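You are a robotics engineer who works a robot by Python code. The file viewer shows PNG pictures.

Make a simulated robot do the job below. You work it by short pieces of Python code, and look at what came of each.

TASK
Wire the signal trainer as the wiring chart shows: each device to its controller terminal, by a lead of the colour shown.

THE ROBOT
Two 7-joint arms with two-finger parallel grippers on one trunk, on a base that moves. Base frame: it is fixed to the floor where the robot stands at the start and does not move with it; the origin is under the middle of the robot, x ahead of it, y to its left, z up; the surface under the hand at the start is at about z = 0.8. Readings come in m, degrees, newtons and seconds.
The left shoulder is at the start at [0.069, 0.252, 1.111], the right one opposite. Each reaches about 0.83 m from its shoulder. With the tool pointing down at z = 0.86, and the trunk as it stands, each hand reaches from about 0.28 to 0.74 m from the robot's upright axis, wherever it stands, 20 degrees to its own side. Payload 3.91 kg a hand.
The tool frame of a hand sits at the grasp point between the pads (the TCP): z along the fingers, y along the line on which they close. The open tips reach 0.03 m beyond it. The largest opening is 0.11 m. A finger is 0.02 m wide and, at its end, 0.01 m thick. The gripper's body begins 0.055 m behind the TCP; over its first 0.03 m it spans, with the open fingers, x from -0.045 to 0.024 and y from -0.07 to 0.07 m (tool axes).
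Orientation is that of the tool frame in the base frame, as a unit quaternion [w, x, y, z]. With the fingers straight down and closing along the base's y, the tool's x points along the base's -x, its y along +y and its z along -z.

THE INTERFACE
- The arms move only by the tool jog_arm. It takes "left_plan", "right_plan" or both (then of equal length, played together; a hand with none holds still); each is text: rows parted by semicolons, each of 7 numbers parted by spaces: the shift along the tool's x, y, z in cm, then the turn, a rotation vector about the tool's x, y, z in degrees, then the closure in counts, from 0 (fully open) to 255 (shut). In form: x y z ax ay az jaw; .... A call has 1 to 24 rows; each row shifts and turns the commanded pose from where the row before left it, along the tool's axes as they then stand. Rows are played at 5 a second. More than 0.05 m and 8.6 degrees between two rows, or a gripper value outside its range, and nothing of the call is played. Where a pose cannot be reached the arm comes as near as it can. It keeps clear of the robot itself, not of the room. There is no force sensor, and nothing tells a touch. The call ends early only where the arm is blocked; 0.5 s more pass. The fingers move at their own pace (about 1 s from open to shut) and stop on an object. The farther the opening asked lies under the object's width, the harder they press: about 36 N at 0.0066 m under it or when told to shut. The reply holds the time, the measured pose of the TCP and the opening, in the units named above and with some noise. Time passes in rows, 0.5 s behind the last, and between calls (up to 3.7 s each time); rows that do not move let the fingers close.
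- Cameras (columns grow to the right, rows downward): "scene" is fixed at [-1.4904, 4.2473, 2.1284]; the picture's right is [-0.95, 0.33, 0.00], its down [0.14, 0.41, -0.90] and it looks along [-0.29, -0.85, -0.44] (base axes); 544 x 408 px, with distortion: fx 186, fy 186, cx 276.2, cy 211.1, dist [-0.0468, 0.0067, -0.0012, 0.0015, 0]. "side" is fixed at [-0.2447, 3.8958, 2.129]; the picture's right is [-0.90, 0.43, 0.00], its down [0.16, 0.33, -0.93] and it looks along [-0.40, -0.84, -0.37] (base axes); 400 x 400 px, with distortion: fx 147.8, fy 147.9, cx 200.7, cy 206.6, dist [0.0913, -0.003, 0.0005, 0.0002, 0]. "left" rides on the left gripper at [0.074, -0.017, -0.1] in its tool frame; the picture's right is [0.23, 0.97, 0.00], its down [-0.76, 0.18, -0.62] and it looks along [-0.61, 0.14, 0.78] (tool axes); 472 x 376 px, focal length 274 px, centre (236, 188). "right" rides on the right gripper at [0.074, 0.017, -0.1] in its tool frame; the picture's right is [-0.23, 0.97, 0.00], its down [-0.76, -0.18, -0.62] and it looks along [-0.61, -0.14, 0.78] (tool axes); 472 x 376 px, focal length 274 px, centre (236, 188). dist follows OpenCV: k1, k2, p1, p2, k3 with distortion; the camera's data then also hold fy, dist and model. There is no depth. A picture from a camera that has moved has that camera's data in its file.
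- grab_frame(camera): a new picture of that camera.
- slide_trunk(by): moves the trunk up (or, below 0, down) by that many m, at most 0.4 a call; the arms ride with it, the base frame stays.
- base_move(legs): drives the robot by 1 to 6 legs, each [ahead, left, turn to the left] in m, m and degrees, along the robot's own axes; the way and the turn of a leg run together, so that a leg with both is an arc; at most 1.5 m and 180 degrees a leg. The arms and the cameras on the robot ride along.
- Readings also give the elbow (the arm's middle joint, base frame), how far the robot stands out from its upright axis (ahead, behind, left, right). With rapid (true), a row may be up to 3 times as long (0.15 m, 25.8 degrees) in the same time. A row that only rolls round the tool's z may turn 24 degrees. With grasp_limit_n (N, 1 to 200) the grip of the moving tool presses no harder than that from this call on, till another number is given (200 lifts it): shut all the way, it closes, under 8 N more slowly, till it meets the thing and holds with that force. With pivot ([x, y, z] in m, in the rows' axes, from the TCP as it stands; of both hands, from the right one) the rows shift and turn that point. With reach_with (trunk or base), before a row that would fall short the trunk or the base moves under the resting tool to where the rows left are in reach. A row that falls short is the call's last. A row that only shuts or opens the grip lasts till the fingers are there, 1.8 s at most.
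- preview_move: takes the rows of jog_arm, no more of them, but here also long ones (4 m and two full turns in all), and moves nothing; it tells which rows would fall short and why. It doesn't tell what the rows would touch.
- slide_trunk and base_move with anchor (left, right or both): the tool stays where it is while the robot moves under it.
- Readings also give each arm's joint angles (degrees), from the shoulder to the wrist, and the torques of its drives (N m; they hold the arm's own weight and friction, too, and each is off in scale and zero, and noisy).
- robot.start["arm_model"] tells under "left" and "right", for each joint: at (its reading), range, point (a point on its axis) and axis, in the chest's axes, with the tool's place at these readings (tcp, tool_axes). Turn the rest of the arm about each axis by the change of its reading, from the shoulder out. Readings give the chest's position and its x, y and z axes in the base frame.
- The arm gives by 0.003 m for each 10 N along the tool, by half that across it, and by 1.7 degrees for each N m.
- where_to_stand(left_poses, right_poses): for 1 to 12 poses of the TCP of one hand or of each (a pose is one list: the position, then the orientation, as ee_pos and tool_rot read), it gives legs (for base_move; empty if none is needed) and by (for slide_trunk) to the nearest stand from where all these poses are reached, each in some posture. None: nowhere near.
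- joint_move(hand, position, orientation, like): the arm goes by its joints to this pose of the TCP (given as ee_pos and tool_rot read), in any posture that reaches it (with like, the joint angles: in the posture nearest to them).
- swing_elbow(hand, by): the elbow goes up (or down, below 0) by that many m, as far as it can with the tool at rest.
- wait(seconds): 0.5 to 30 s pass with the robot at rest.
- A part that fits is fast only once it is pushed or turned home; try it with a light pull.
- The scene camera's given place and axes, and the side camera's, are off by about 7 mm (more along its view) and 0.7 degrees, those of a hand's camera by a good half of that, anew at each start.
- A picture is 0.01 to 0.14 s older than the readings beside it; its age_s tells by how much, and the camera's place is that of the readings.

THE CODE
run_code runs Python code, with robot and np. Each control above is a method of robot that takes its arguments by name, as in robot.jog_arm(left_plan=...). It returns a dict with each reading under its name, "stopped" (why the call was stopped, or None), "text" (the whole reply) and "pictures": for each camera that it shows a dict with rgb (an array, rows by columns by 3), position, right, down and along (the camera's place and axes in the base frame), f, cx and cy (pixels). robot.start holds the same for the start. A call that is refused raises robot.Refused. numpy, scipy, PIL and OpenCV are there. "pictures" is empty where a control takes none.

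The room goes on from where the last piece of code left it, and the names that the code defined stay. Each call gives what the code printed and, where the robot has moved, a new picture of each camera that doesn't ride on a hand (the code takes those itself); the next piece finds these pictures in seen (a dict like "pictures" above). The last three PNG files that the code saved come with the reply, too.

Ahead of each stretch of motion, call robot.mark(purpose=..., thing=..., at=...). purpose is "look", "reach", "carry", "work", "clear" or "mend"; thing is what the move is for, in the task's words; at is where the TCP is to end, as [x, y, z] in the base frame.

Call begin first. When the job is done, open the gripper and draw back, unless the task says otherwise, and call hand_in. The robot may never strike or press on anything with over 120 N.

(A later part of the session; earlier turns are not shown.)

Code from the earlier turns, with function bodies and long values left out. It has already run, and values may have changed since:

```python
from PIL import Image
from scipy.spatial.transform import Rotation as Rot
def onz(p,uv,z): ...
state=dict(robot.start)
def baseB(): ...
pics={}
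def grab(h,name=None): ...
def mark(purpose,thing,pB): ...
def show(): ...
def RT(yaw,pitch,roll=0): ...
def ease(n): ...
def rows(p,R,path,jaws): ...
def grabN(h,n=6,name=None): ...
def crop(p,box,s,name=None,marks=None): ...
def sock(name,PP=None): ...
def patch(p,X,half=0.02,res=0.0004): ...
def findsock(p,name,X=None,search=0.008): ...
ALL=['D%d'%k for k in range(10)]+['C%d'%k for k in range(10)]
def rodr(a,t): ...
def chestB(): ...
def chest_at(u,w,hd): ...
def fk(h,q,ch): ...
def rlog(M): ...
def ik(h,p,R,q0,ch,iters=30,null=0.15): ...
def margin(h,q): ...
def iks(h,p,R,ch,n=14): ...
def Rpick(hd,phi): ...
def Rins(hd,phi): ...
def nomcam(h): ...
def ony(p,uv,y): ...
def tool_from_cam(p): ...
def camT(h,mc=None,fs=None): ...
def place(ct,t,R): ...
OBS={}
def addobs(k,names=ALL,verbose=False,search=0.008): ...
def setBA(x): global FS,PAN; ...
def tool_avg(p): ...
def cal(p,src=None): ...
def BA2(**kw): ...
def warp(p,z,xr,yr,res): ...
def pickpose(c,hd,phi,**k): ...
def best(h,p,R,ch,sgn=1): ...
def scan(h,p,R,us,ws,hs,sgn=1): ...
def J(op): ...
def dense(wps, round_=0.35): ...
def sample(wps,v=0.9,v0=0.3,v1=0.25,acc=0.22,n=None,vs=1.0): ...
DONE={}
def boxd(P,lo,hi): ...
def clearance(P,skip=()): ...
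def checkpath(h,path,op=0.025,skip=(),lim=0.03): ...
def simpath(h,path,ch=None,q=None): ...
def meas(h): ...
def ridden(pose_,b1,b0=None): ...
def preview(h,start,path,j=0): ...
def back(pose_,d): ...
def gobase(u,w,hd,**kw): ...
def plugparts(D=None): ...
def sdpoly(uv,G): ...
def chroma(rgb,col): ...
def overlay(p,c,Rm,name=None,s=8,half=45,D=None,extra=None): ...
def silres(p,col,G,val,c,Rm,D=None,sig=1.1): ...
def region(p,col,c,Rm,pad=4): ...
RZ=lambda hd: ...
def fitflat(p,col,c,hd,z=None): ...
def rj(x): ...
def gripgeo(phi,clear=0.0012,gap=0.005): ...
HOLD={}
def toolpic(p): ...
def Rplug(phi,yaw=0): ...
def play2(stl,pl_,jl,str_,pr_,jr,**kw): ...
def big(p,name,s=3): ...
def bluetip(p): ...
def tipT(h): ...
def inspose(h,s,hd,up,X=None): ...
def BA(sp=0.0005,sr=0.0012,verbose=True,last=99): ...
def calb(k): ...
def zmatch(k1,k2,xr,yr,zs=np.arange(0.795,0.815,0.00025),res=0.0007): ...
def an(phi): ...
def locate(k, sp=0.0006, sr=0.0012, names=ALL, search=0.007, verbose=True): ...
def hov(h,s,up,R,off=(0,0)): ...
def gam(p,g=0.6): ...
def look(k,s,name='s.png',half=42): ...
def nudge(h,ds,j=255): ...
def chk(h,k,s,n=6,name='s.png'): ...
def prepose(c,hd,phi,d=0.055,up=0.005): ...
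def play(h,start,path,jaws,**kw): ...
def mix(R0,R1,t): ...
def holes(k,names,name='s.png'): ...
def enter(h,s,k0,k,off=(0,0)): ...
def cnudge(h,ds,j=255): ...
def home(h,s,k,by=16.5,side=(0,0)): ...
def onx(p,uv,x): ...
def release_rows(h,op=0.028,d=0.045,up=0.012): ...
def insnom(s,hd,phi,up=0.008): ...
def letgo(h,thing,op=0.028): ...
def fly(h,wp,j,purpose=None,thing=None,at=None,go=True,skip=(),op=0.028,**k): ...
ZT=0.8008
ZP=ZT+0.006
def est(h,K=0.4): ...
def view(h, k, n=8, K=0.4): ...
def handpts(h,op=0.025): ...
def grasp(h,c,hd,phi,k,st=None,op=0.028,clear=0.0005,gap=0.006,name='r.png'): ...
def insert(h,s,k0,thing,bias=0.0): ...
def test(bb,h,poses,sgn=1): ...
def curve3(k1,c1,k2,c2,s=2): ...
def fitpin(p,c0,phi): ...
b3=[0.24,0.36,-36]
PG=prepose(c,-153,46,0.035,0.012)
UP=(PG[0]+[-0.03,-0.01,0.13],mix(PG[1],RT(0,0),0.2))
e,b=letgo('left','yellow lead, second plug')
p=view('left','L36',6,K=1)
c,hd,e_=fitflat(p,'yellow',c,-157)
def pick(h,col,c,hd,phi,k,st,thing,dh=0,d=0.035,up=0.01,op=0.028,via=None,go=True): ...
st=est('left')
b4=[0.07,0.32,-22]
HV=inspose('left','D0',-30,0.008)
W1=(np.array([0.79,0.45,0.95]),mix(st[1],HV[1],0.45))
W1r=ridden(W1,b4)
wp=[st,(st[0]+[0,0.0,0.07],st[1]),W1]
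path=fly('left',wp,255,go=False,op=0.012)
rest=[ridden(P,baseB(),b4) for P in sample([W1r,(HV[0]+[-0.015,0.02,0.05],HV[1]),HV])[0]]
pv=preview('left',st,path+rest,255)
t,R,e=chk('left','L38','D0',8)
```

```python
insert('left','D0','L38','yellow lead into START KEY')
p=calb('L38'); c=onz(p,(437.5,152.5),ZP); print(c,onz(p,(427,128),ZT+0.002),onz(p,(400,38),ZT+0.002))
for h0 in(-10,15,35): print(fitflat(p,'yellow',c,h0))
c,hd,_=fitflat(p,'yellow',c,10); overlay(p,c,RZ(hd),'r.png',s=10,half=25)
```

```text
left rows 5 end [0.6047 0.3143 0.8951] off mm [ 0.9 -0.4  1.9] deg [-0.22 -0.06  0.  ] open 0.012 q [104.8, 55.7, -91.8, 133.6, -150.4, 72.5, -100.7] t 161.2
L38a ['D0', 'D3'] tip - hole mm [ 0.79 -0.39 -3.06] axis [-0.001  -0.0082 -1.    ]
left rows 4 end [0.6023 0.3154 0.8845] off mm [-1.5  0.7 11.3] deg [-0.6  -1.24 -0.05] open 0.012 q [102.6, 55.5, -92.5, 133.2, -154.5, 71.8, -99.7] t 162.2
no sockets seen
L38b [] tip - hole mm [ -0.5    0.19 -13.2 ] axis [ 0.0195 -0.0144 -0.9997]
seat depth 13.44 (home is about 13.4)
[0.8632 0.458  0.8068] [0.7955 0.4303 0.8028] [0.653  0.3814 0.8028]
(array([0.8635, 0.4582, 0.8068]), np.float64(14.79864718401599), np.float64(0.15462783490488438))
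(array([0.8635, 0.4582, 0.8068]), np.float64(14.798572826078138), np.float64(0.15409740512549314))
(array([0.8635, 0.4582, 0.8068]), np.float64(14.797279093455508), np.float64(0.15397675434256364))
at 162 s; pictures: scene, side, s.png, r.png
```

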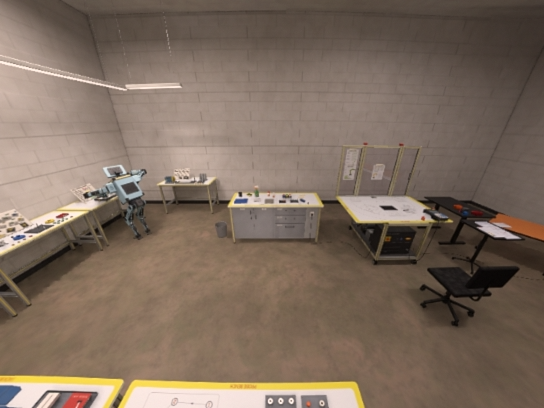

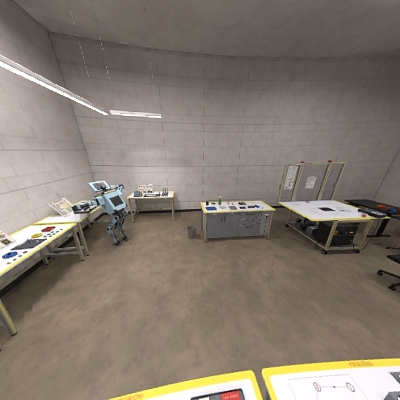

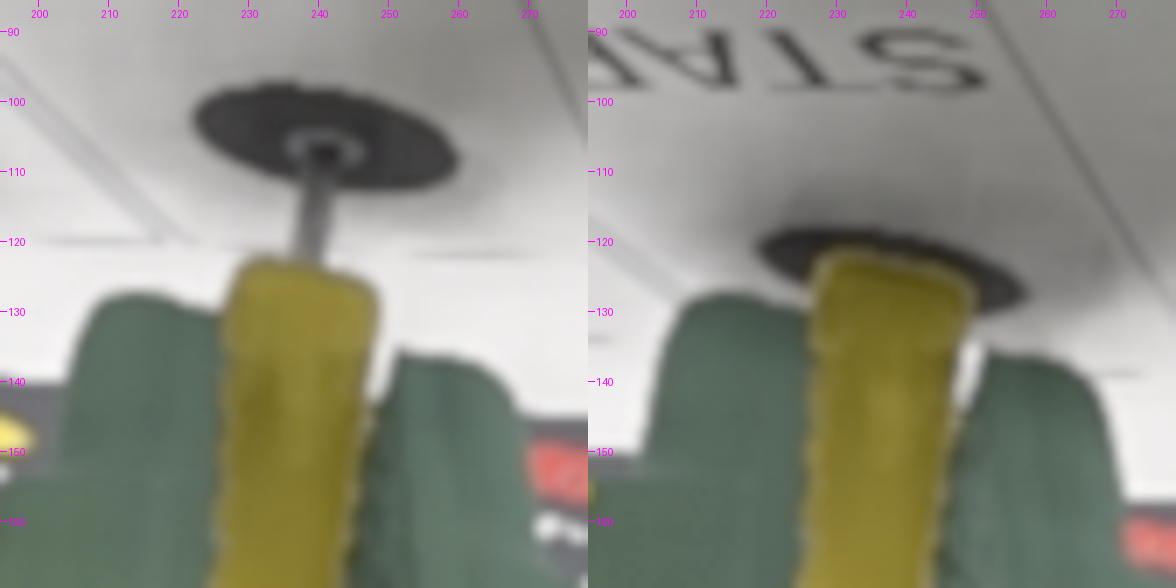

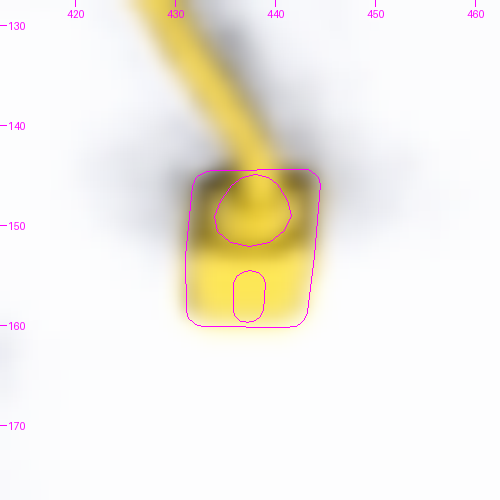

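```python
DONE['D0']='yellow'
e,b=letgo('left','yellow lead, first plug')
Rp=Rpick(hd,36)
c,hd=pick('left','yellow',c,hd,36,'L39',e,'yellow lead, second plug',via=[b,(np.array([0.60,0.35,1.02]),RT(30,20)),(np.array([0.74,0.42,1.0]),RT(125,-20))],d=0.045)
```

```text
left rows 2 end [0.6042 0.3146 0.8838] off mm [ 0.4 -0.1 -0.2] deg [ 0.42  0.18 -0.1 ] open 0.0279 q [103.4, 55.4, -92.2, 133.0, -151.7, 72.3, -100.8] t 162.9
40 rows; finger-plugs 18mm@0 ; err 0.000 margin 4 jump 9 elbowz 1.06 q [111, 51, -102, 97, -154, 75, 101] ; every row is in reach
left rows 40 end [0.8076 0.4447 0.8643] off mm [-0.5  1.1  0.6] deg [0.45 0.2  0.28] open 0.0279 q [101.5, 51.5, -89.3, 96.4, -157.5, 77.8, 94.9] t 171.7
plug [0.8647 0.4577 0.8068] 14.52839033064026 0.08171687403622062
finger-bench 1mm@4
left rows 7 end [0.8438 0.4537 0.8264] off mm [ 0.2  1.5 -0.2] deg [-0.09 -0.3   0.06] open 0.0121 q [99.9, 48.4, -91.5, 85.2, -159.1, 68.3, 95.4] t 173.5
by readings a 21.18 n -19.70 y 1.34; nominal a 21.85 n -19.82
pin fit: shift [ 0.13 -0.16] rms 0.13 a 21.65 n -19.57 y -0.16
at 174 s; pictures: scene, side, s.png
```

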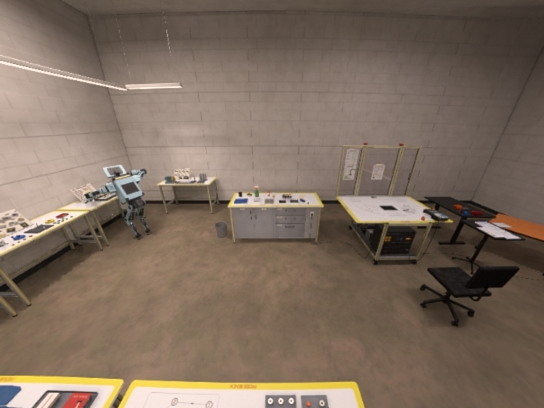

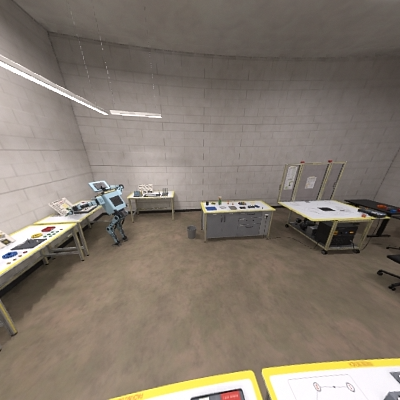

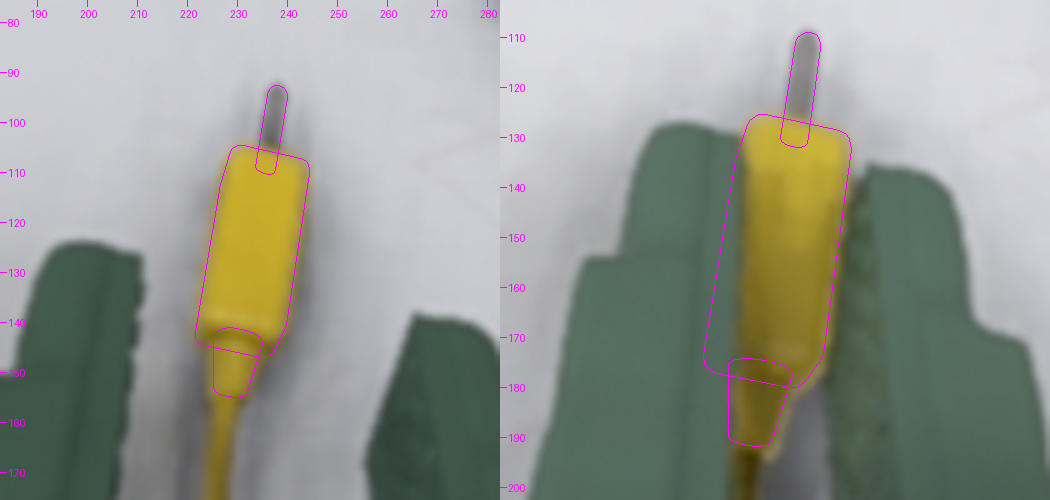

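```python
st=est('left'); W1=(np.array([0.715,0.165,1.03]),RT(0,12))
wp=[st,(st[0]+[-0.015,0,0.09],st[1]),(np.array([0.72,0.38,1.03]),RT(120,-20)),(np.array([0.68,0.25,1.05]),RT(45,5)),W1]
fly('left',wp,255,'carry','yellow lead to IN 2',inspose('left','C3',0,0.008)[0],op=0.012)
p=view('left','L40'); big(p,'l.png',3)
```

```text
31 rows;  ; err 0.000 margin 7 jump 10 elbowz 1.04 q [134, 11, -98, 59, -86, 89, -111] ; every row is in reach
left rows 31 end [0.7159 0.1655 1.0304] off mm [0.9 0.5 0.4] deg [0.21 0.1  0.05] open 0.0121 q [128.6, 11.2, -88.4, 58.4, -94.9, 93.9, -111.7] t 180.7
L40 ['C0', 'C4'] [ 1.   0.7  0.  -0.4 -0.8  2.7]
at 181 s; pictures: scene, side, l.png
```

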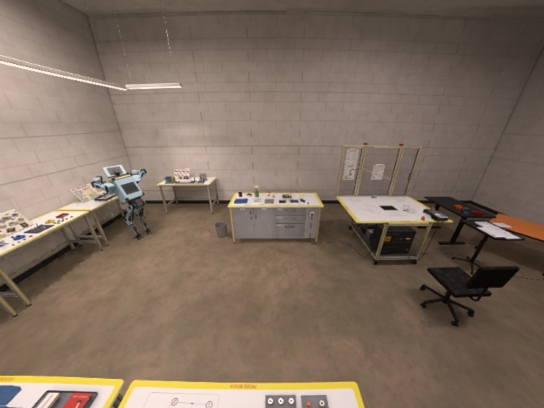

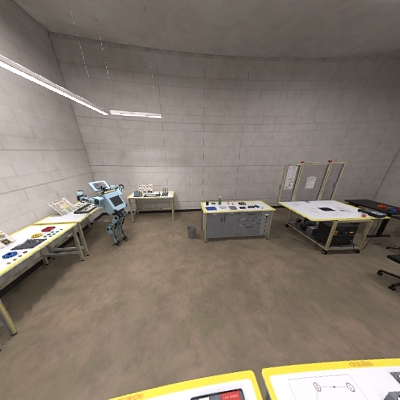

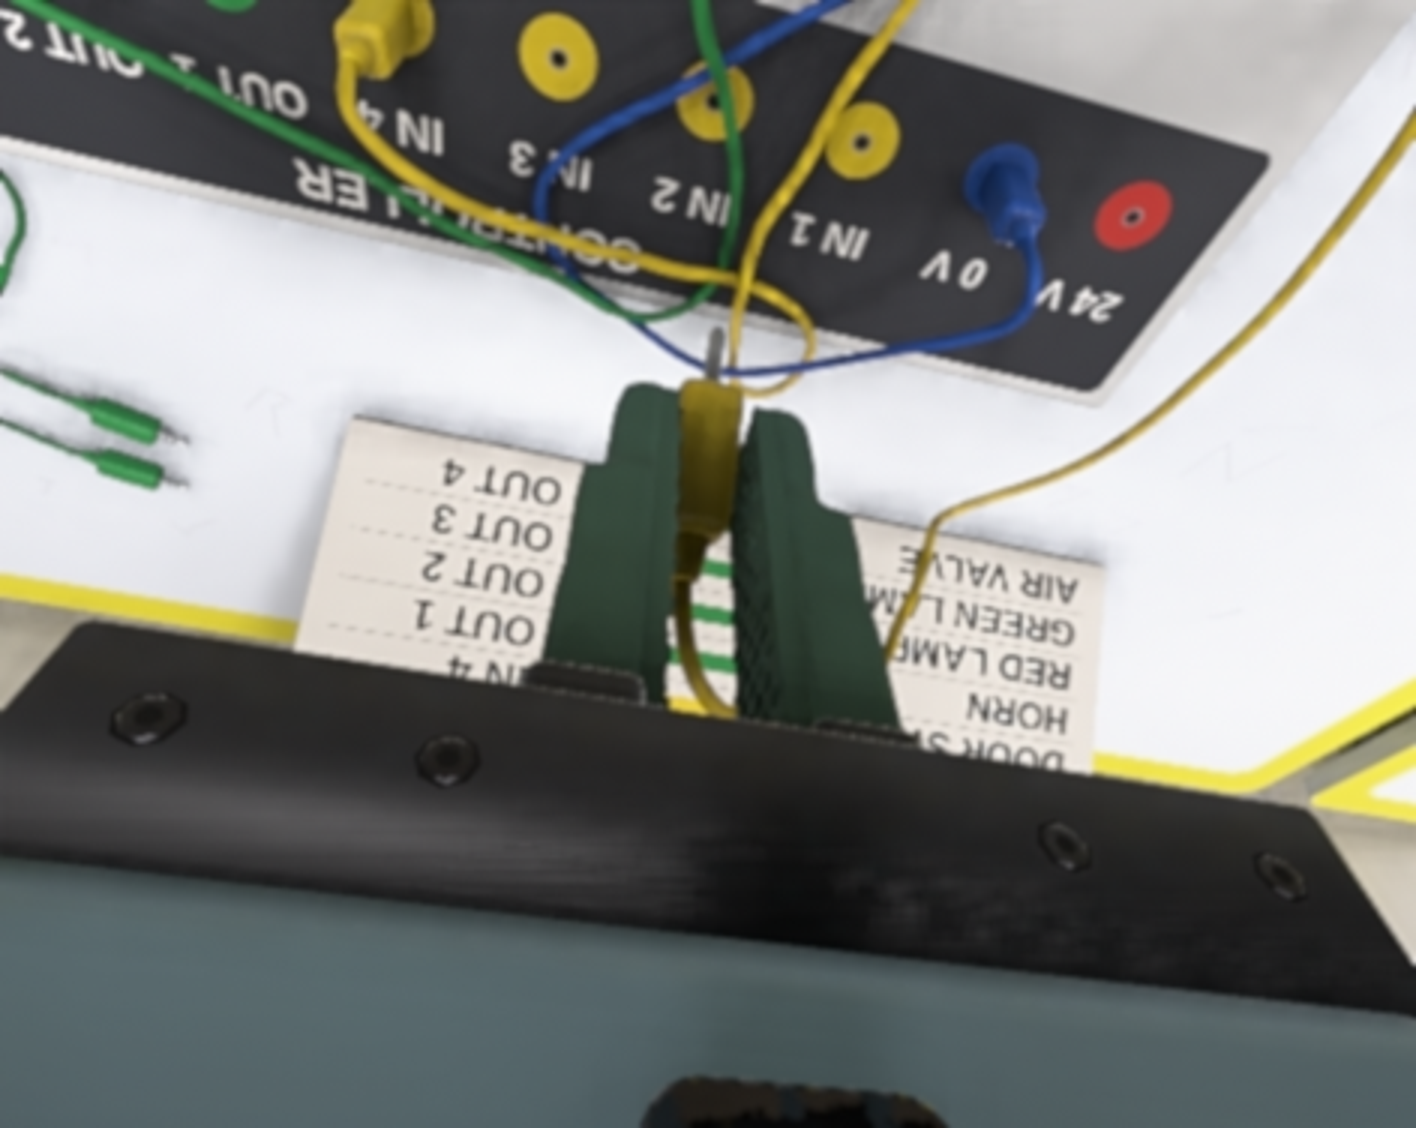

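```python
R0_=Rins(0,36); st=pics['L40']['ba']; H1=hov('left','C3',0.045,R0_,(0.004,0.024))
fly('left',[st,(H1[0]+[0,0,0.03],R0_),H1],255,'carry','yellow lead to IN 2',op=0.012,v=0.7,v1=0.15)
p=view('left','L41'); big(p,'l.png',3)
```

```text
7 rows;  ; err 0.000 margin 23 jump 7 elbowz 1.15 q [127, 20, -103, 88, -119, 80, -85] ; every row is in reach
left rows 7 end [0.7063 0.1862 0.9445] off mm [-0.6  0.4 -0.2] deg [ 0.02  0.01 -0.  ] open 0.0121 q [125.2, 20.1, -100.7, 87.9, -120.2, 82.6, -86.3] t 182.5
L41 ['C0', 'C2', 'C3'] [-0.9 -0.3 -0.4  0.4  0.4 -0.8]
at 183 s; pictures: scene, side, l.png
```

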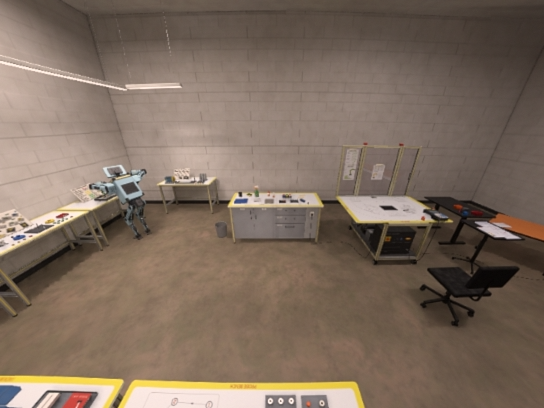

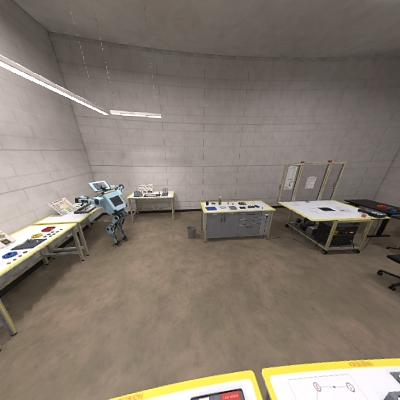

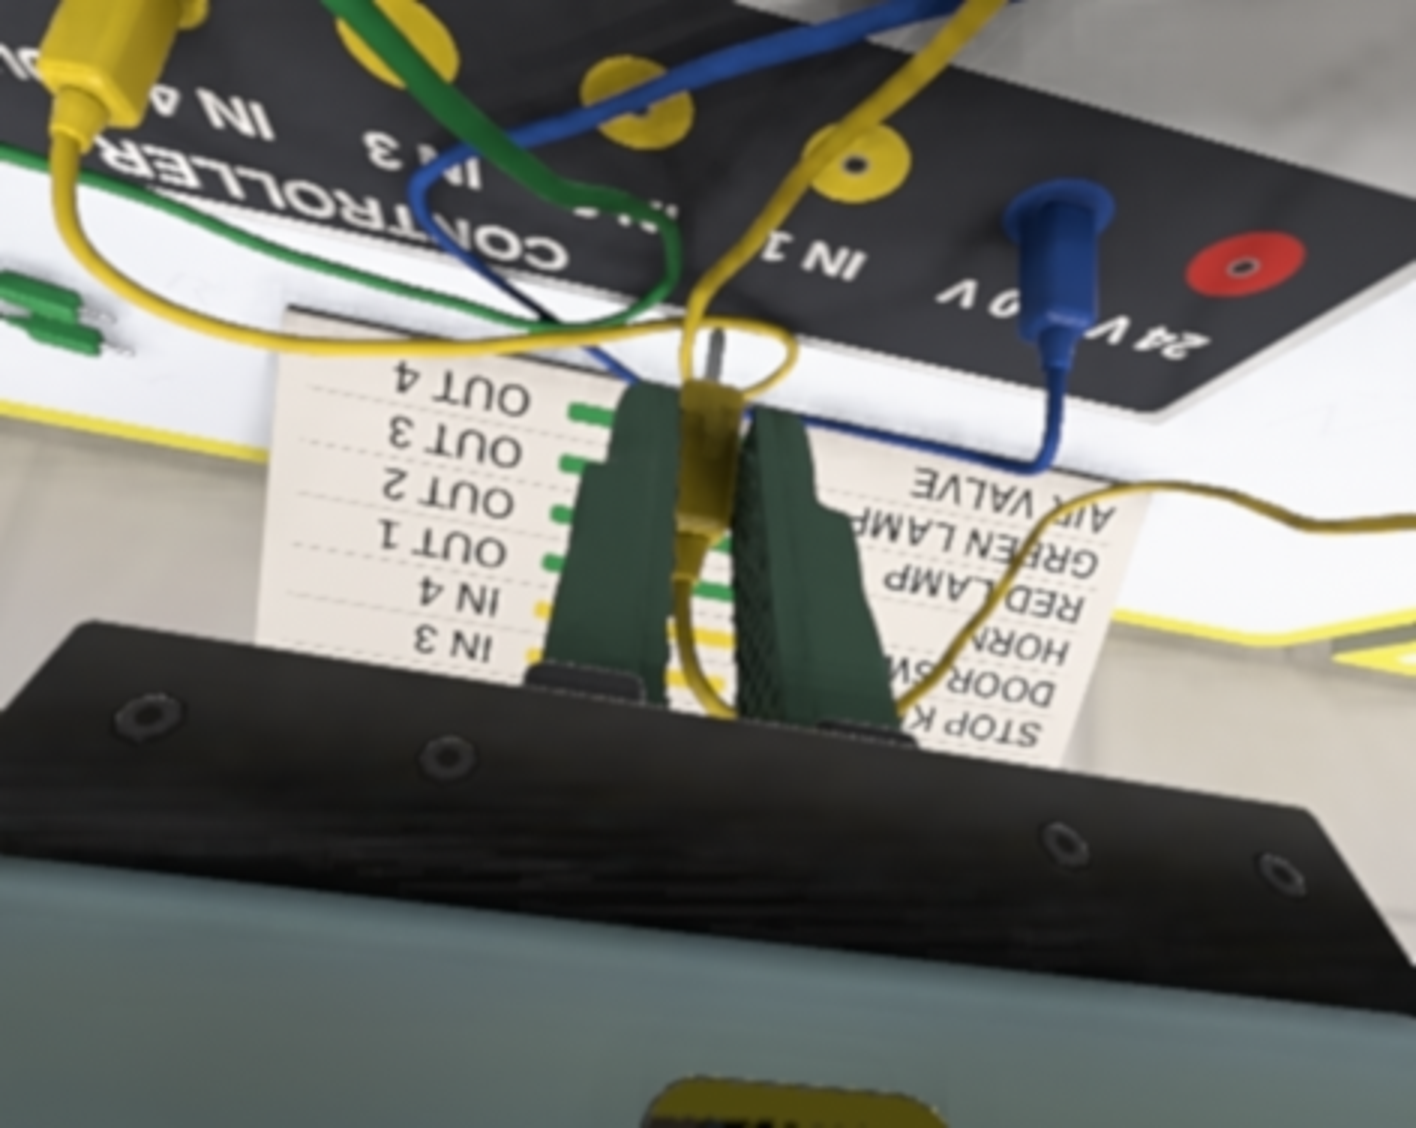

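```python
print('green');print(curve3('L41',[(400,60),(480,135),(560,192),(620,200),(668,222),(672,270)],'L40',[(695,-30),(700,0),(712,60),(733,120),(737,180),(728,260),(705,300),(650,320)],3))
print('yellow');print(curve3('L41',[(985,5),(920,70),(840,140),(770,220),(705,288),(688,350)],'L40',[(930,-30),(910,0),(865,65),(825,130),(790,195),(755,235),(740,300),(735,360)],3))
print('blue');print(curve3('L41',[(860,25),(740,62),(640,98),(530,132),(450,160),(418,195)],'L40',[(900,-30),(830,0),(760,45),(700,82),(630,112),(575,145),(545,185),(545,225)],3))
print(sock('C2'),sock('C3'),sock('C4'))
```

```text
green
[[ 0.676  0.133  0.897 25.406  0.007]
 [ 0.676  0.145  0.905  6.059  0.002]
 [ 0.691  0.155  0.899  0.316  0.001]
 [ 0.708  0.163  0.885  0.289  0.001]
 [ 0.735  0.172  0.866  0.272  0.005]
 [ 0.757  0.176  0.862  0.095  0.03 ]]
yellow
[[0.674 0.212 0.862 6.285 0.006]
 [0.674 0.203 0.878 0.245 0.004]
 [0.695 0.198 0.873 0.166 0.004]
 [0.719 0.192 0.872 0.327 0.009]
 [0.786 0.187 0.845 0.089 0.037]
 [0.731 0.181 0.897 0.318 0.032]]
blue
[[0.678 0.194 0.868 0.519 0.002]
 [0.691 0.178 0.866 0.365 0.003]
 [0.707 0.163 0.863 0.384 0.003]
 [0.723 0.142 0.862 0.352 0.002]
 [0.788 0.111 0.822 0.212 0.042]
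 [0.758 0.115 0.857 0.184 0.007]]
[0.7226 0.2087 0.85  ] [0.7225 0.1617 0.85  ] [0.7223 0.1147 0.85  ]
at 183 s; pictures: none, as the robot has not moved
```

```python
st=pics['L41']['ba']; H2=hov('left','C3',0.004,R0_,(0.002,-0.0055))
mark('carry','yellow lead to IN 2',H2[0])
path,_=sample([st,hov('left','C3',0.04,R0_,(0.003,-0.006))+(0.25,),H2],v=0.3,v0=0.15,v1=0.06,acc=0.1); print(checkpath('left',path,0.012))
play('left',st,path,255)
t,R,e=chk('left','L42','C3',8); big(pics['L42'],'l.png',2)
```

```text
finger-panel 24mm@6
left rows 7 end [0.7049 0.1561 0.9048] off mm [-0.  -0.1  1.1] deg [ 0.08  0.17 -0.06] open 0.0121 q [121.2, 14.4, -102.2, 81.2, -122.7, 79.8, -85.1] t 184.7
L42 ['C4'] tip - hole mm [ 1.81 -5.63  5.05] axis [-0.003   0.0014 -1.    ]
at 185 s; pictures: scene, side, s.png, l.png
```

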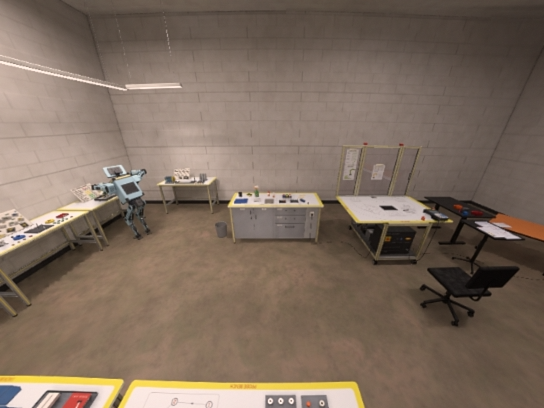

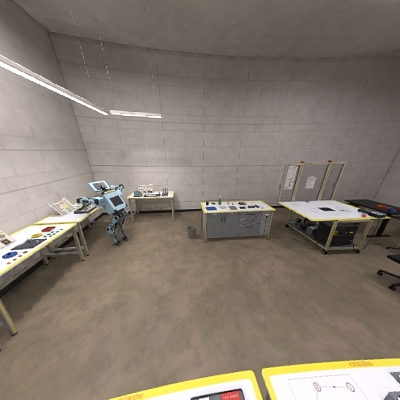

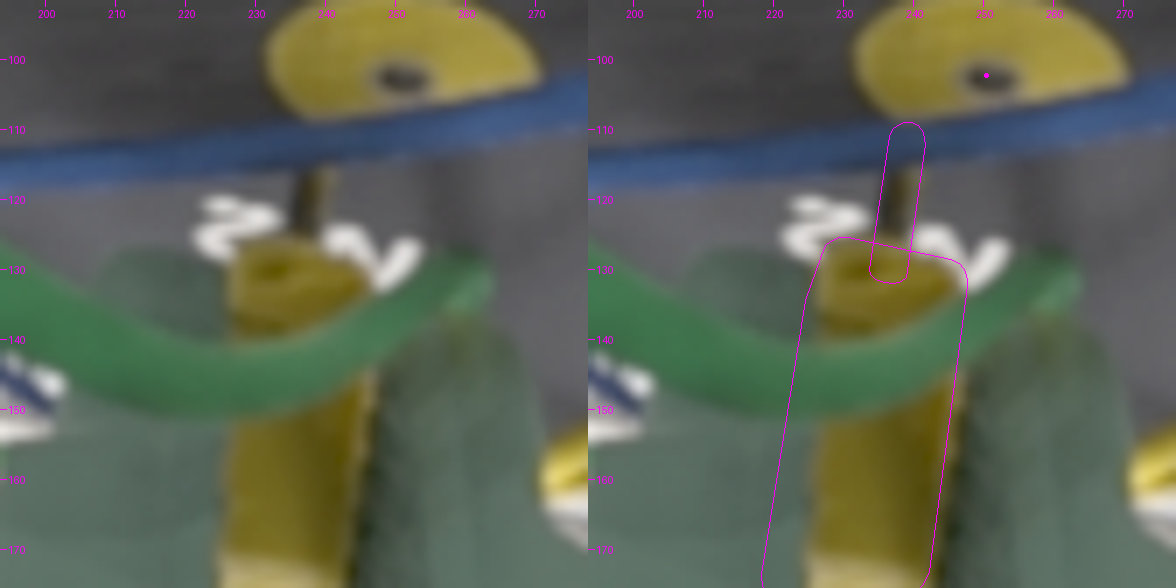

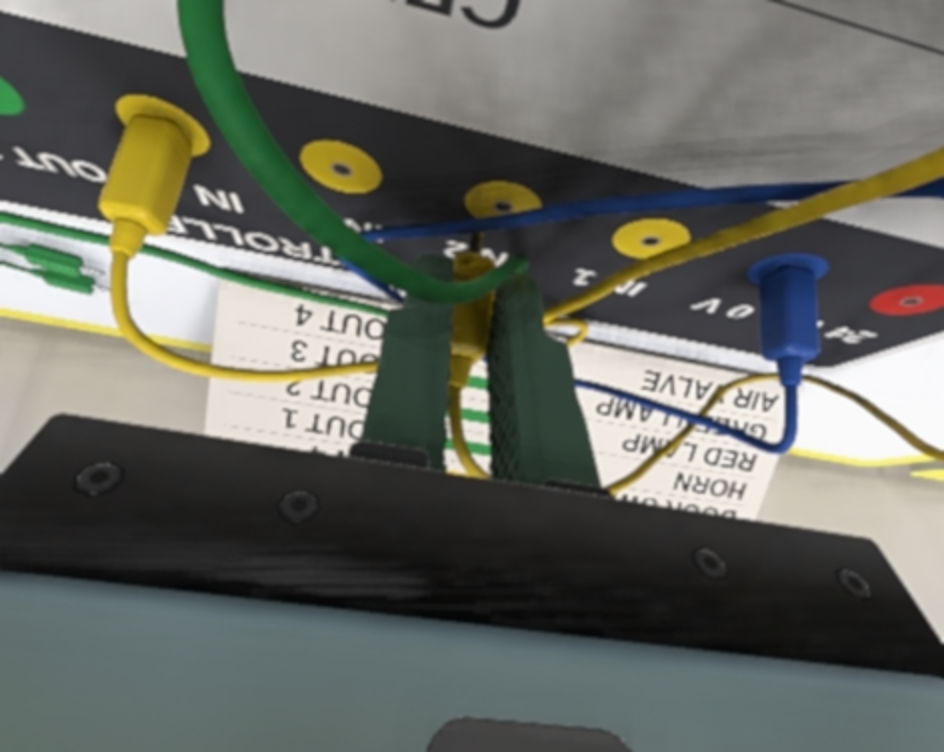

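```python
def addobs(k,names=ALL,verbose=False,search=0.008):
    p=cal(pics[k]); o={}
    for s in names:
        f=findsock(p,s,search=search)
        if f and verbose: print('  ',s,((f['X']-sock(s))[:2]*1000).round(2),f['n'],round(f['r']*1000,2),round(f['e']*1000,2),round(f['st']))
        if f and s not in DONE and f['n']>=27 and f['e']<(0.0004 if f['n']>=36 else 0.00022) and f['st']>35 and abs(f['r']-(0.0102 if s[0]=='D' else 0.0116))<(0.0007 if f['n']>=36 else 0.0004): o[s]=f['uv']
    OBS[k]=o; return o
addobs('L42',verbose=True); t,R=locate('L42'); print((t+R.apply(tipT('left'))-sock('C3'))*1000)
mark('work','yellow lead into IN 2',hov('left','C3',-0.014,R)[0])
play('left',(t,R),[hov('left','C3',u,R,o) for u,o in((0.004,(0.001,-0.002)),(0.003,(0,0)),(0.0015,(0,0)),(-0.001,(0,0)),(-0.003,(0,0)),(-0.005,(0,0)))],255)
t,R,e=chk('left','L42a','C3',8); big(pics['L42a'],'l.png',2)
```

```text
C0 [-0.09  1.1 ] 32 11.72 0.23 105
   C1 [-0.21  0.53] 31 11.33 0.13 52
   C2 [0.06 0.53] 35 11.48 0.1 158
   C3 [-0.1   0.35] 28 11.42 0.06 67
   C4 [0.08 0.03] 47 11.45 0.1 139
   C5 [-0.09 -0.25] 34 11.41 0.11 132
L42 ['C2', 'C3', 'C4'] corr [ 0.61 -0.2  -0.42  0.05 -0.1  -0.02] px [ 0.01 -0.05 -0.12  0.08  0.1  -0.05]
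[ 2.4533 -5.7884  4.6599]
left rows 6 end [0.7023 0.1615 0.8974] off mm [-0.8 -0.3  2.7] deg [ 0.09 -0.25  0.11] open 0.0121 q [120.6, 15.3, -102.8, 82.8, -123.7, 79.7, -84.0] t 186.2
L42a ['C0', 'C2', 'C3', 'C4'] tip - hole mm [-0.14  0.17 -3.5 ] axis [ 0.0014  0.0029 -1.    ]
at 186 s; pictures: scene, side, s.png, l.png
```

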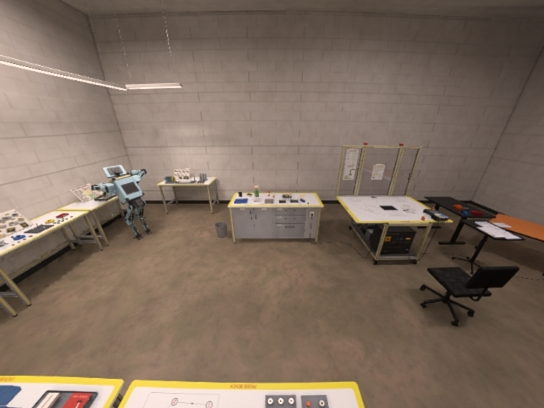

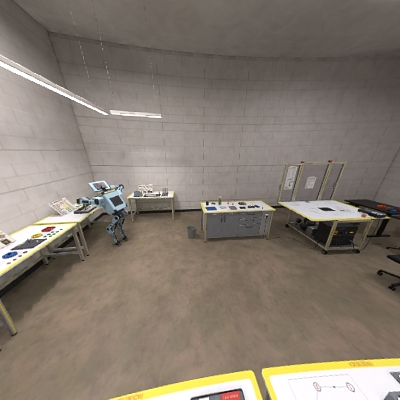

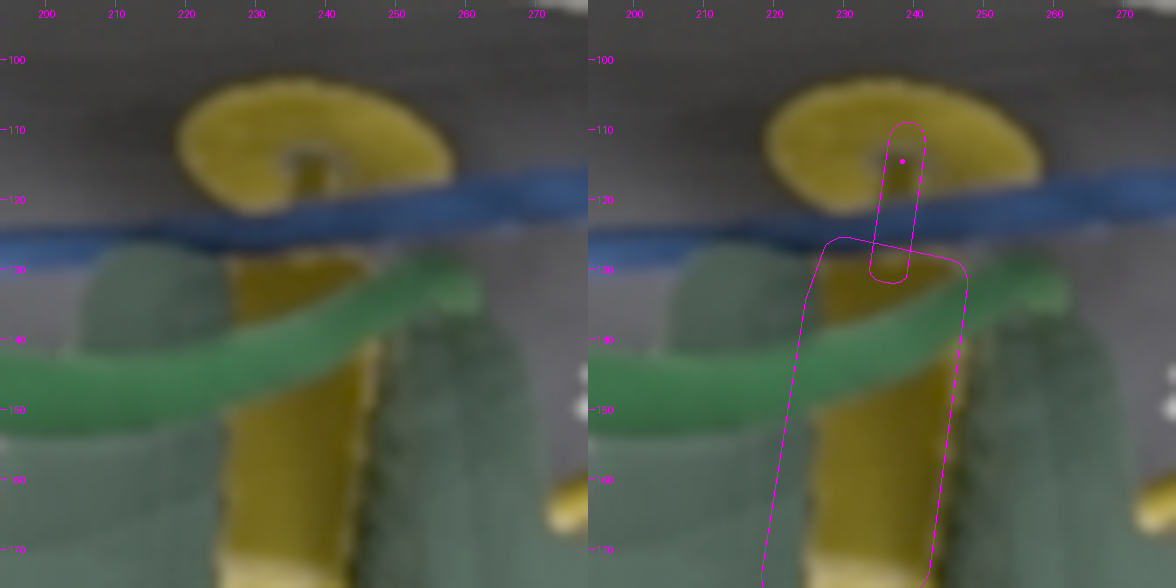

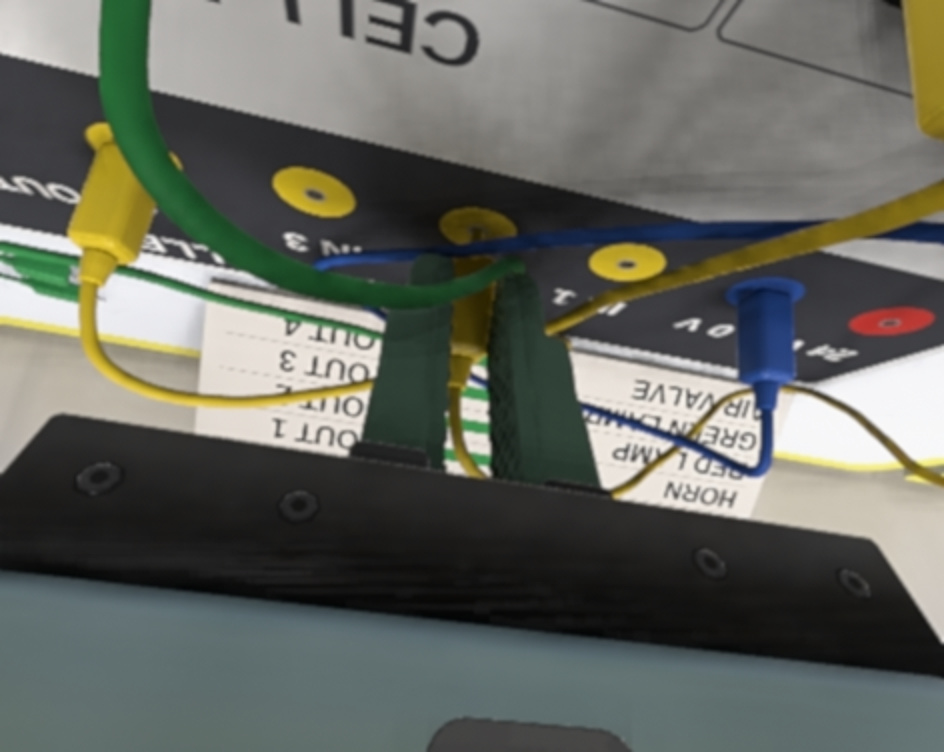

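```python
def seat(h,e,R): along=-(e[:2]@R.apply(HOLD[h]['n'])[:2]); print('seat depth %.2f (home is about 13.4)'%(-e[2]-0.45*along))
e=home('left','C3','L42b',20); seat('left',e,R); big(pics['L42b'],'l.png',2)
```

```text
left rows 4 end [0.702  0.1624 0.8861] off mm [-1.   0.7 11.4] deg [-0.06 -1.1   0.14] open 0.0121 q [119.5, 15.0, -103.5, 82.5, -125.4, 78.9, -82.9] t 187.3
L42b ['C0', 'C2', 'C4'] tip - hole mm [  0.02   0.14 -13.42] axis [ 0.0163  0.0001 -0.9999]
seat depth 13.41 (home is about 13.4)
at 187 s; pictures: scene, side, s.png, l.png
```

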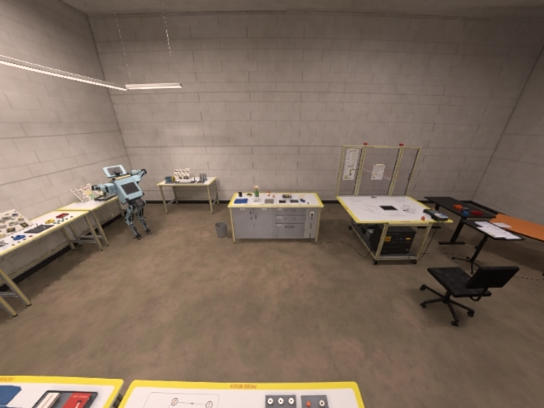

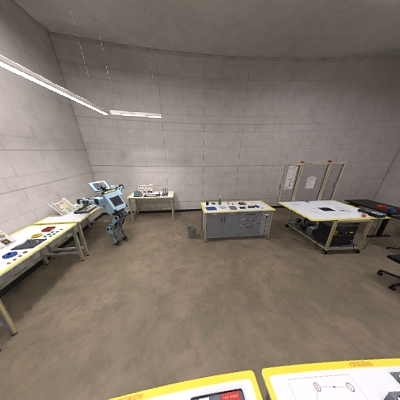

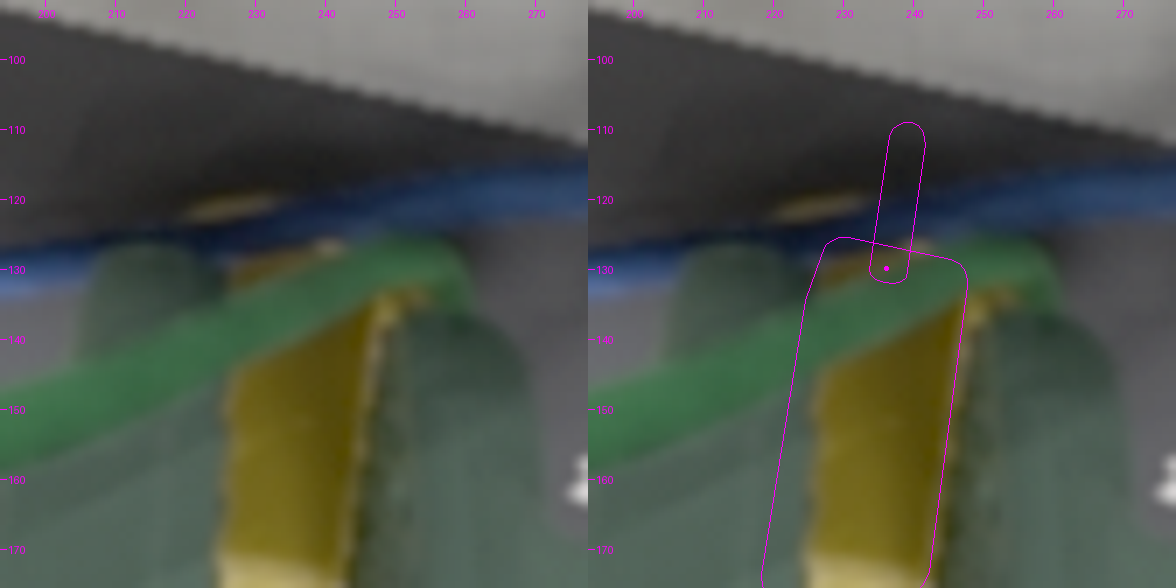

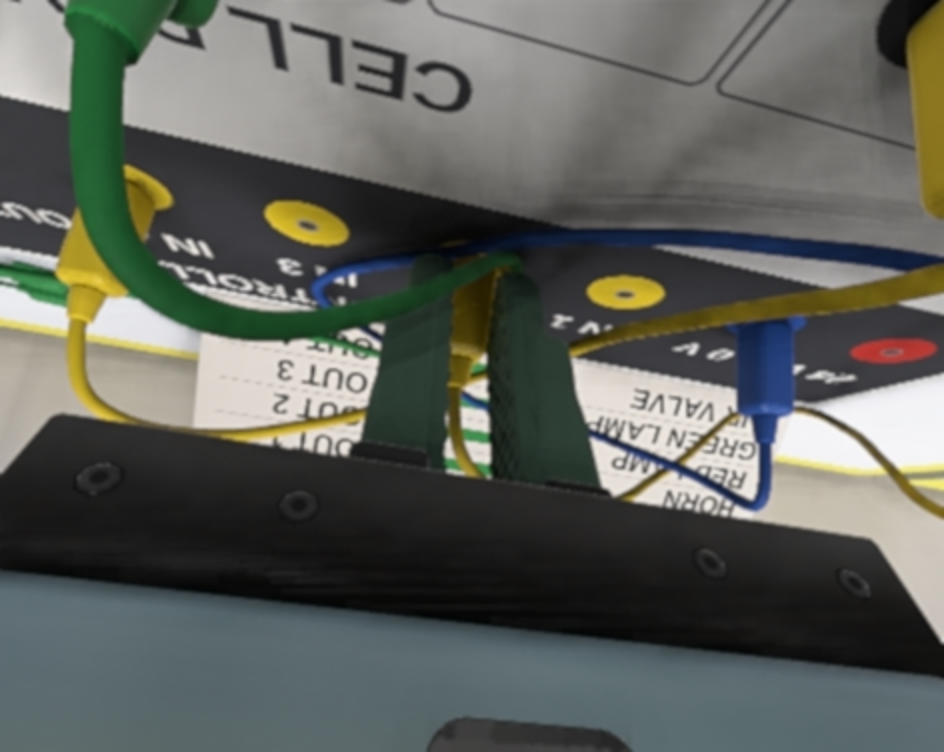

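```python
DONE['C3']='yellow'
for k in('L15','L21','L25','L27','L31','L35','L41'): addobs(k)
for k in list(OBS):
    if k not in('L0','L1','R0','R1','R2','L7','R7','R6','L10','L13','L15','L21','L25','L27','L31','L35','L41','R25'): OBS.pop(k)
_D=DONE; DONE={}
for k,names in(('L15',['D0','D1','D2','D3','D4']),('L21',['D2','D3','D4','D5','D6','D7']),('L25',['C5','C6','C7','C8','C9']),('L27',['D2','D3','D5','D6','D7','C5','C6']),('L35',['D0','D2','D3'])): addobs(k,names)
DONE=_D
x=BA(last=0 or 1); setBA(x)
Y1a=fitflat(calb('R7'),'yellow',(0.544,-0.2035),175); Y1b=fitflat(calb('R1'),'yellow',(0.544,-0.2035),175); print(Y1a,Y1b)
ws=[-0.15,-0.05,0.05,0.15,0.25]
for nm,P in[('inner',prepose([0.543,-0.203,ZP],162,48,0.035,0.01)),('outer',prepose([0.531,-0.239,ZP],-177,38,0.035,0.01)),('D7',insnom('D7',15,48)),('C4',insnom('C4',20,38))]:
    print(nm); scan('right',*P,[0.06,0.12,0.18],ws,[0,15])
```

```text
cost 54.799739461076136
L [ 2.1213 -0.7578 -2.9866 -3.3427 -2.4687 -3.5098] +- [0.2403 0.1584 0.3477 0.5817 0.7645 0.6176]
R [-3.7373  0.4164  0.8263 -4.9284 -1.6327  3.3918] +- [0.2947 0.2254 0.4425 0.9668 0.9719 0.9122]
PAN [622.4562  91.6625 850.099   -3.6811  47.002  100.0004] +- [0.2153 0.1755 0.273  0.5966 0.0093 0.0099]
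finger [ 9.5982 29.8431 56.1232] [ 0.0003 -0.0453 -0.0058] bench 0.8 0.02
left [ 0.  -0.7 -0.1  0.1 -0.1 -0.1  0.   0.5  0.6  0.2 -0.2  0.1]
right [-0.3 -0.   0.   0.2  0.2  0.3 -0.1 -1.4]
L41 2 rms 0.06 [-0.4 -0.4 -0.4  0.6  0.3 -0.7]
(array([ 0.5421, -0.2011,  0.8068]), np.float64(175.64675262403892), np.float64(0.11432788729499539)) (array([ 0.543 , -0.2014,  0.8068]), np.float64(174.7258603398736), np.float64(0.07945632284209454))
inner
      w: -0.15 -0.05  0.05  0.15  0.25
   0 0.06    16    14    10     5     0
   0 0.12    24    21    16    10     4
   0 0.18    30    25    19    13     7
  15 0.06    23    19    14     8     2
  15 0.12    29    24    17    10     4
  15 0.18    35    29    21    13     9
outer
      w: -0.15 -0.05  0.05  0.15  0.25
   0 0.06     0     0     0     -     -
   0 0.12     8     7     4     0     -
   0 0.18    16    13     8     3     0
  15 0.06     8     6     2     0     0
  15 0.12    15    11     6     1     -
  15 0.18    21    16     9     2     0
D7
      w: -0.15 -0.05  0.05  0.15  0.25
   0 0.06    20    21    16    16    18
   0 0.12    18    20    11     5     7
   0 0.18    14    14     1     -     -
  15 0.06    25    17     8     5     8
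  15 0.12    25     9     -     -     -
  15 0.18    19     2     -     -     -
C4
      w: -0.15 -0.05  0.05  0.15  0.25
   0 0.06     -    10    28    43    44
   0 0.12     -    14    32    36    33
   0 0.18     -    16    33    27    20
  15 0.06    15    34    37    36    31
  15 0.12    17    35    34    24    18
  15 0.18    17    34    24    12     6
at 187 s; pictures: none, as the robot has not moved
```

```python
e,b=letgo('left','yellow lead, second plug')
PK=ridden((np.array([0.47,0.27,1.10]),RT(-20,25)),baseB(),[0,0,0]); print(PK[0])
fly('left',[e,b,(b[0]+[-0.02,0.005,0.09],b[1]),PK],J(0.028),'clear','yellow lead',v0=0.2)
c=np.array([0.543,-0.2015,ZP]); b5=[0.15,-0.08,6]
mark('reach','yellow lead, first plug',pickpose(c,162,48)[0])
gobase(*b5); show()
p=view('left','L43',4,K=1); big(p,'l.png',2); p=view('right','R43',4,K=1); big(p,'r.png',2)
PG=prepose(c,162,48,0.035,0.01); UP=(PG[0]+[0,-0.02,0.12],mix(PG[1],RT(-18,0),0.3))
print(best('right',*UP,chestB()))
```

```text
left rows 2 end [0.7037 0.1616 0.8861] off mm [ 0.6 -0.1  0.5] deg [-0.   -0.18  0.26] open 0.0279 q [119.7, 15.2, -103.2, 82.2, -124.4, 78.9, -83.5] t 188.3
[0.6031 0.3958 1.1   ]
12 rows; finger-plugs 7mm@0 ; err 0.000 margin 22 jump 11 elbowz 1.11 q [139, 64, -82, 122, -84, 88, -141] ; every row is in reach
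left rows 12 end [0.6012 0.3957 1.0994] off mm [-1.9 -0.  -0.6] deg [-0.31 -0.23 -0.21] open 0.0279 q [139.4, 64.8, -83.1, 122.6, -84.7, 86.6, -140.7] t 191.3
base [ 0.152 -0.078  6.   ] stands [0.541, 0.299, 0.608, 0.619] t 195.1
left [0.5884 0.2335 1.0979] z [ 0.4135 -0.1064 -0.9043] x [-0.8761  0.2242 -0.4269] open 0.0279 [139.3, 64.7, -83.1, 122.5, -84.7, 86.7, -140.6]
right [ 0.6475 -0.3121  1.0288] z [ 0.1007  0.4594 -0.8825] x [-0.1917 -0.8615 -0.4703] open 0.1098 [-9.8, 116.8, 42.4, 113.9, 125.9, -59.0, -37.2]
base [ 0.152  -0.0781  6.    ] chest [ 0.2027 -0.0758  1.1213] [-0.376, 0.138] t 195.1
L43 ['C0', 'C2', 'C4', 'C6', 'C8', 'C9'] [ 0.2  0.4  0.3 -0.  -0.4  1.4]
R43 ['D5', 'D6', 'D7', 'D8', 'D9', 'C6', 'C8', 'C9'] [0.1 0.3 0.2 0.1 0.5 1.4]
(np.float64(22.07936039248787), array([130.0941,  47.7225, -97.4778, 106.2902, -53.4858,  92.9206, -97.8136]), array([[ 0.2384, -0.2551,  1.1115],
       [ 0.2454, -0.3247,  1.1115],
       [ 0.3184, -0.3917,  1.1245],
       [ 0.5088, -0.5256,  1.1551],
       [ 0.579 , -0.4505,  1.1568],
       [ 0.6713, -0.2632,  1.1522],
       [ 0.6456, -0.2548,  1.1042]]))
at 195 s; pictures: scene, side, l.png, r.png
```

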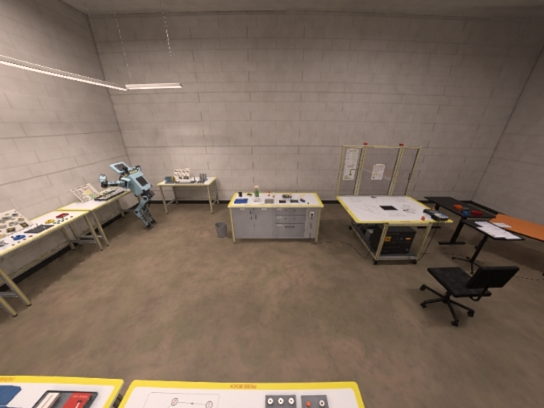

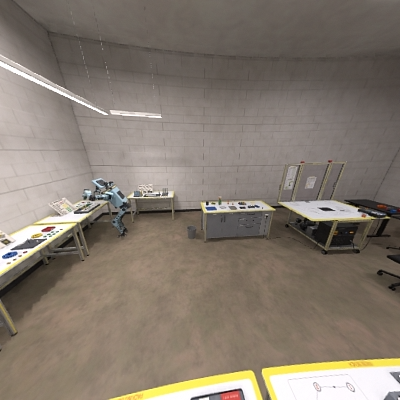

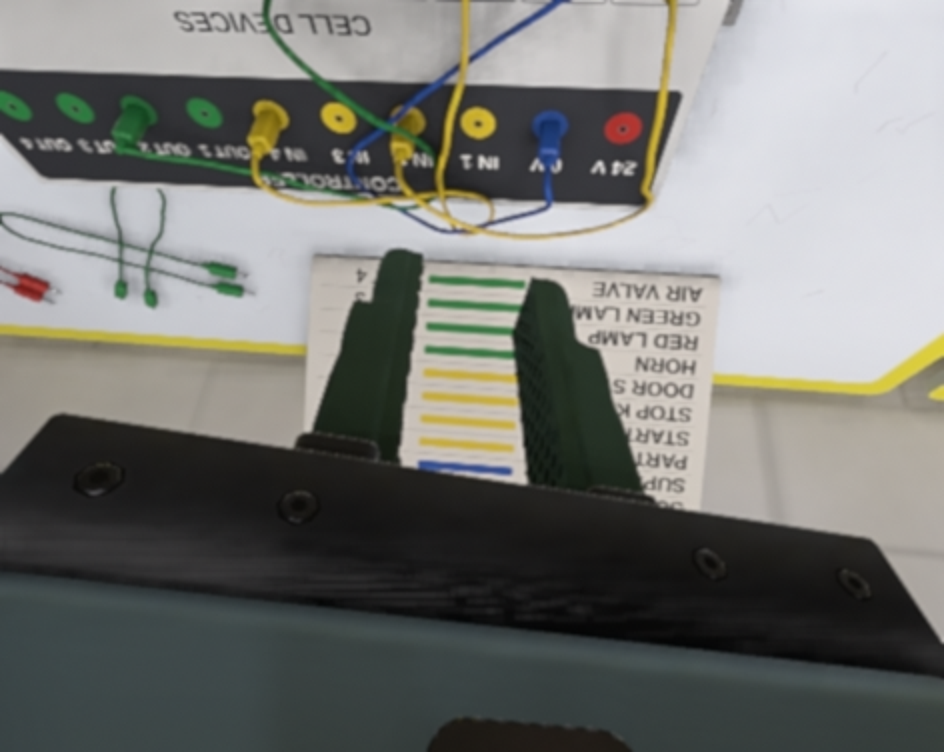

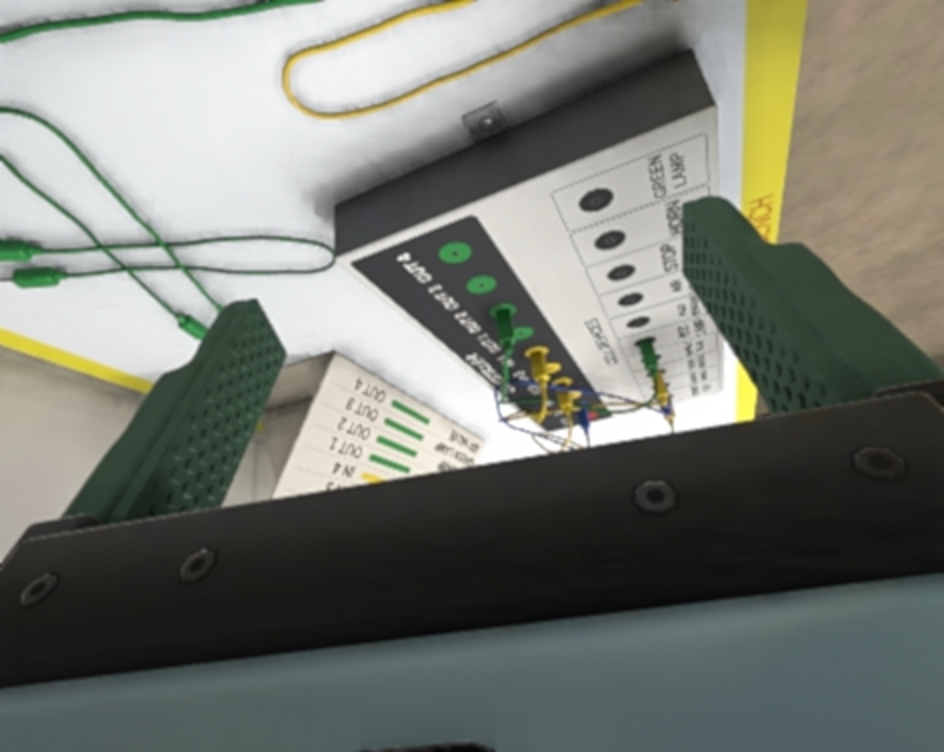

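```python
q0=np.array(state['right_joint angles']); ch=chestB()
UP=(np.array([0.575,-0.245,1.02]),mix(PG[1],RT(-18,0),0.3))
for like in([130,48,-97,106,-53,93,-98],[90,75,-45,108,-90,100,-70],[40,100,0,110,-90,100,-100]):
    q1,e_,P=ik('right',*UP,like,ch,30,0.0); pp=[fk('right',q0+(q1-q0)*t,ch) for t in np.linspace(0,1,25)]; T=np.array([p[0] for p in pp])
    print(q1.round(),round(e_,4),T.min(0).round(2),T.max(0).round(2),checkpath('right',[(p[0],Rot.from_matrix(p[1])) for p in pp],0.11,lim=0.08))
```

```text
[133.  50. -96. 107. -50.  96. -96.] 0.0 [ 0.56 -0.46  1.02] [ 0.76 -0.2   1.19] 
[107.  46. -61. 107. -61. 113. -85.] 0.0 [ 0.55 -0.45  1.02] [ 0.77 -0.23  1.22] 
[ -19.  140.   46.  107.  -34.   81. -114.] 0.0 [ 0.57 -0.31  1.02] [ 0.78 -0.14  1.16]
at 195 s; pictures: none, as the robot has not moved
```

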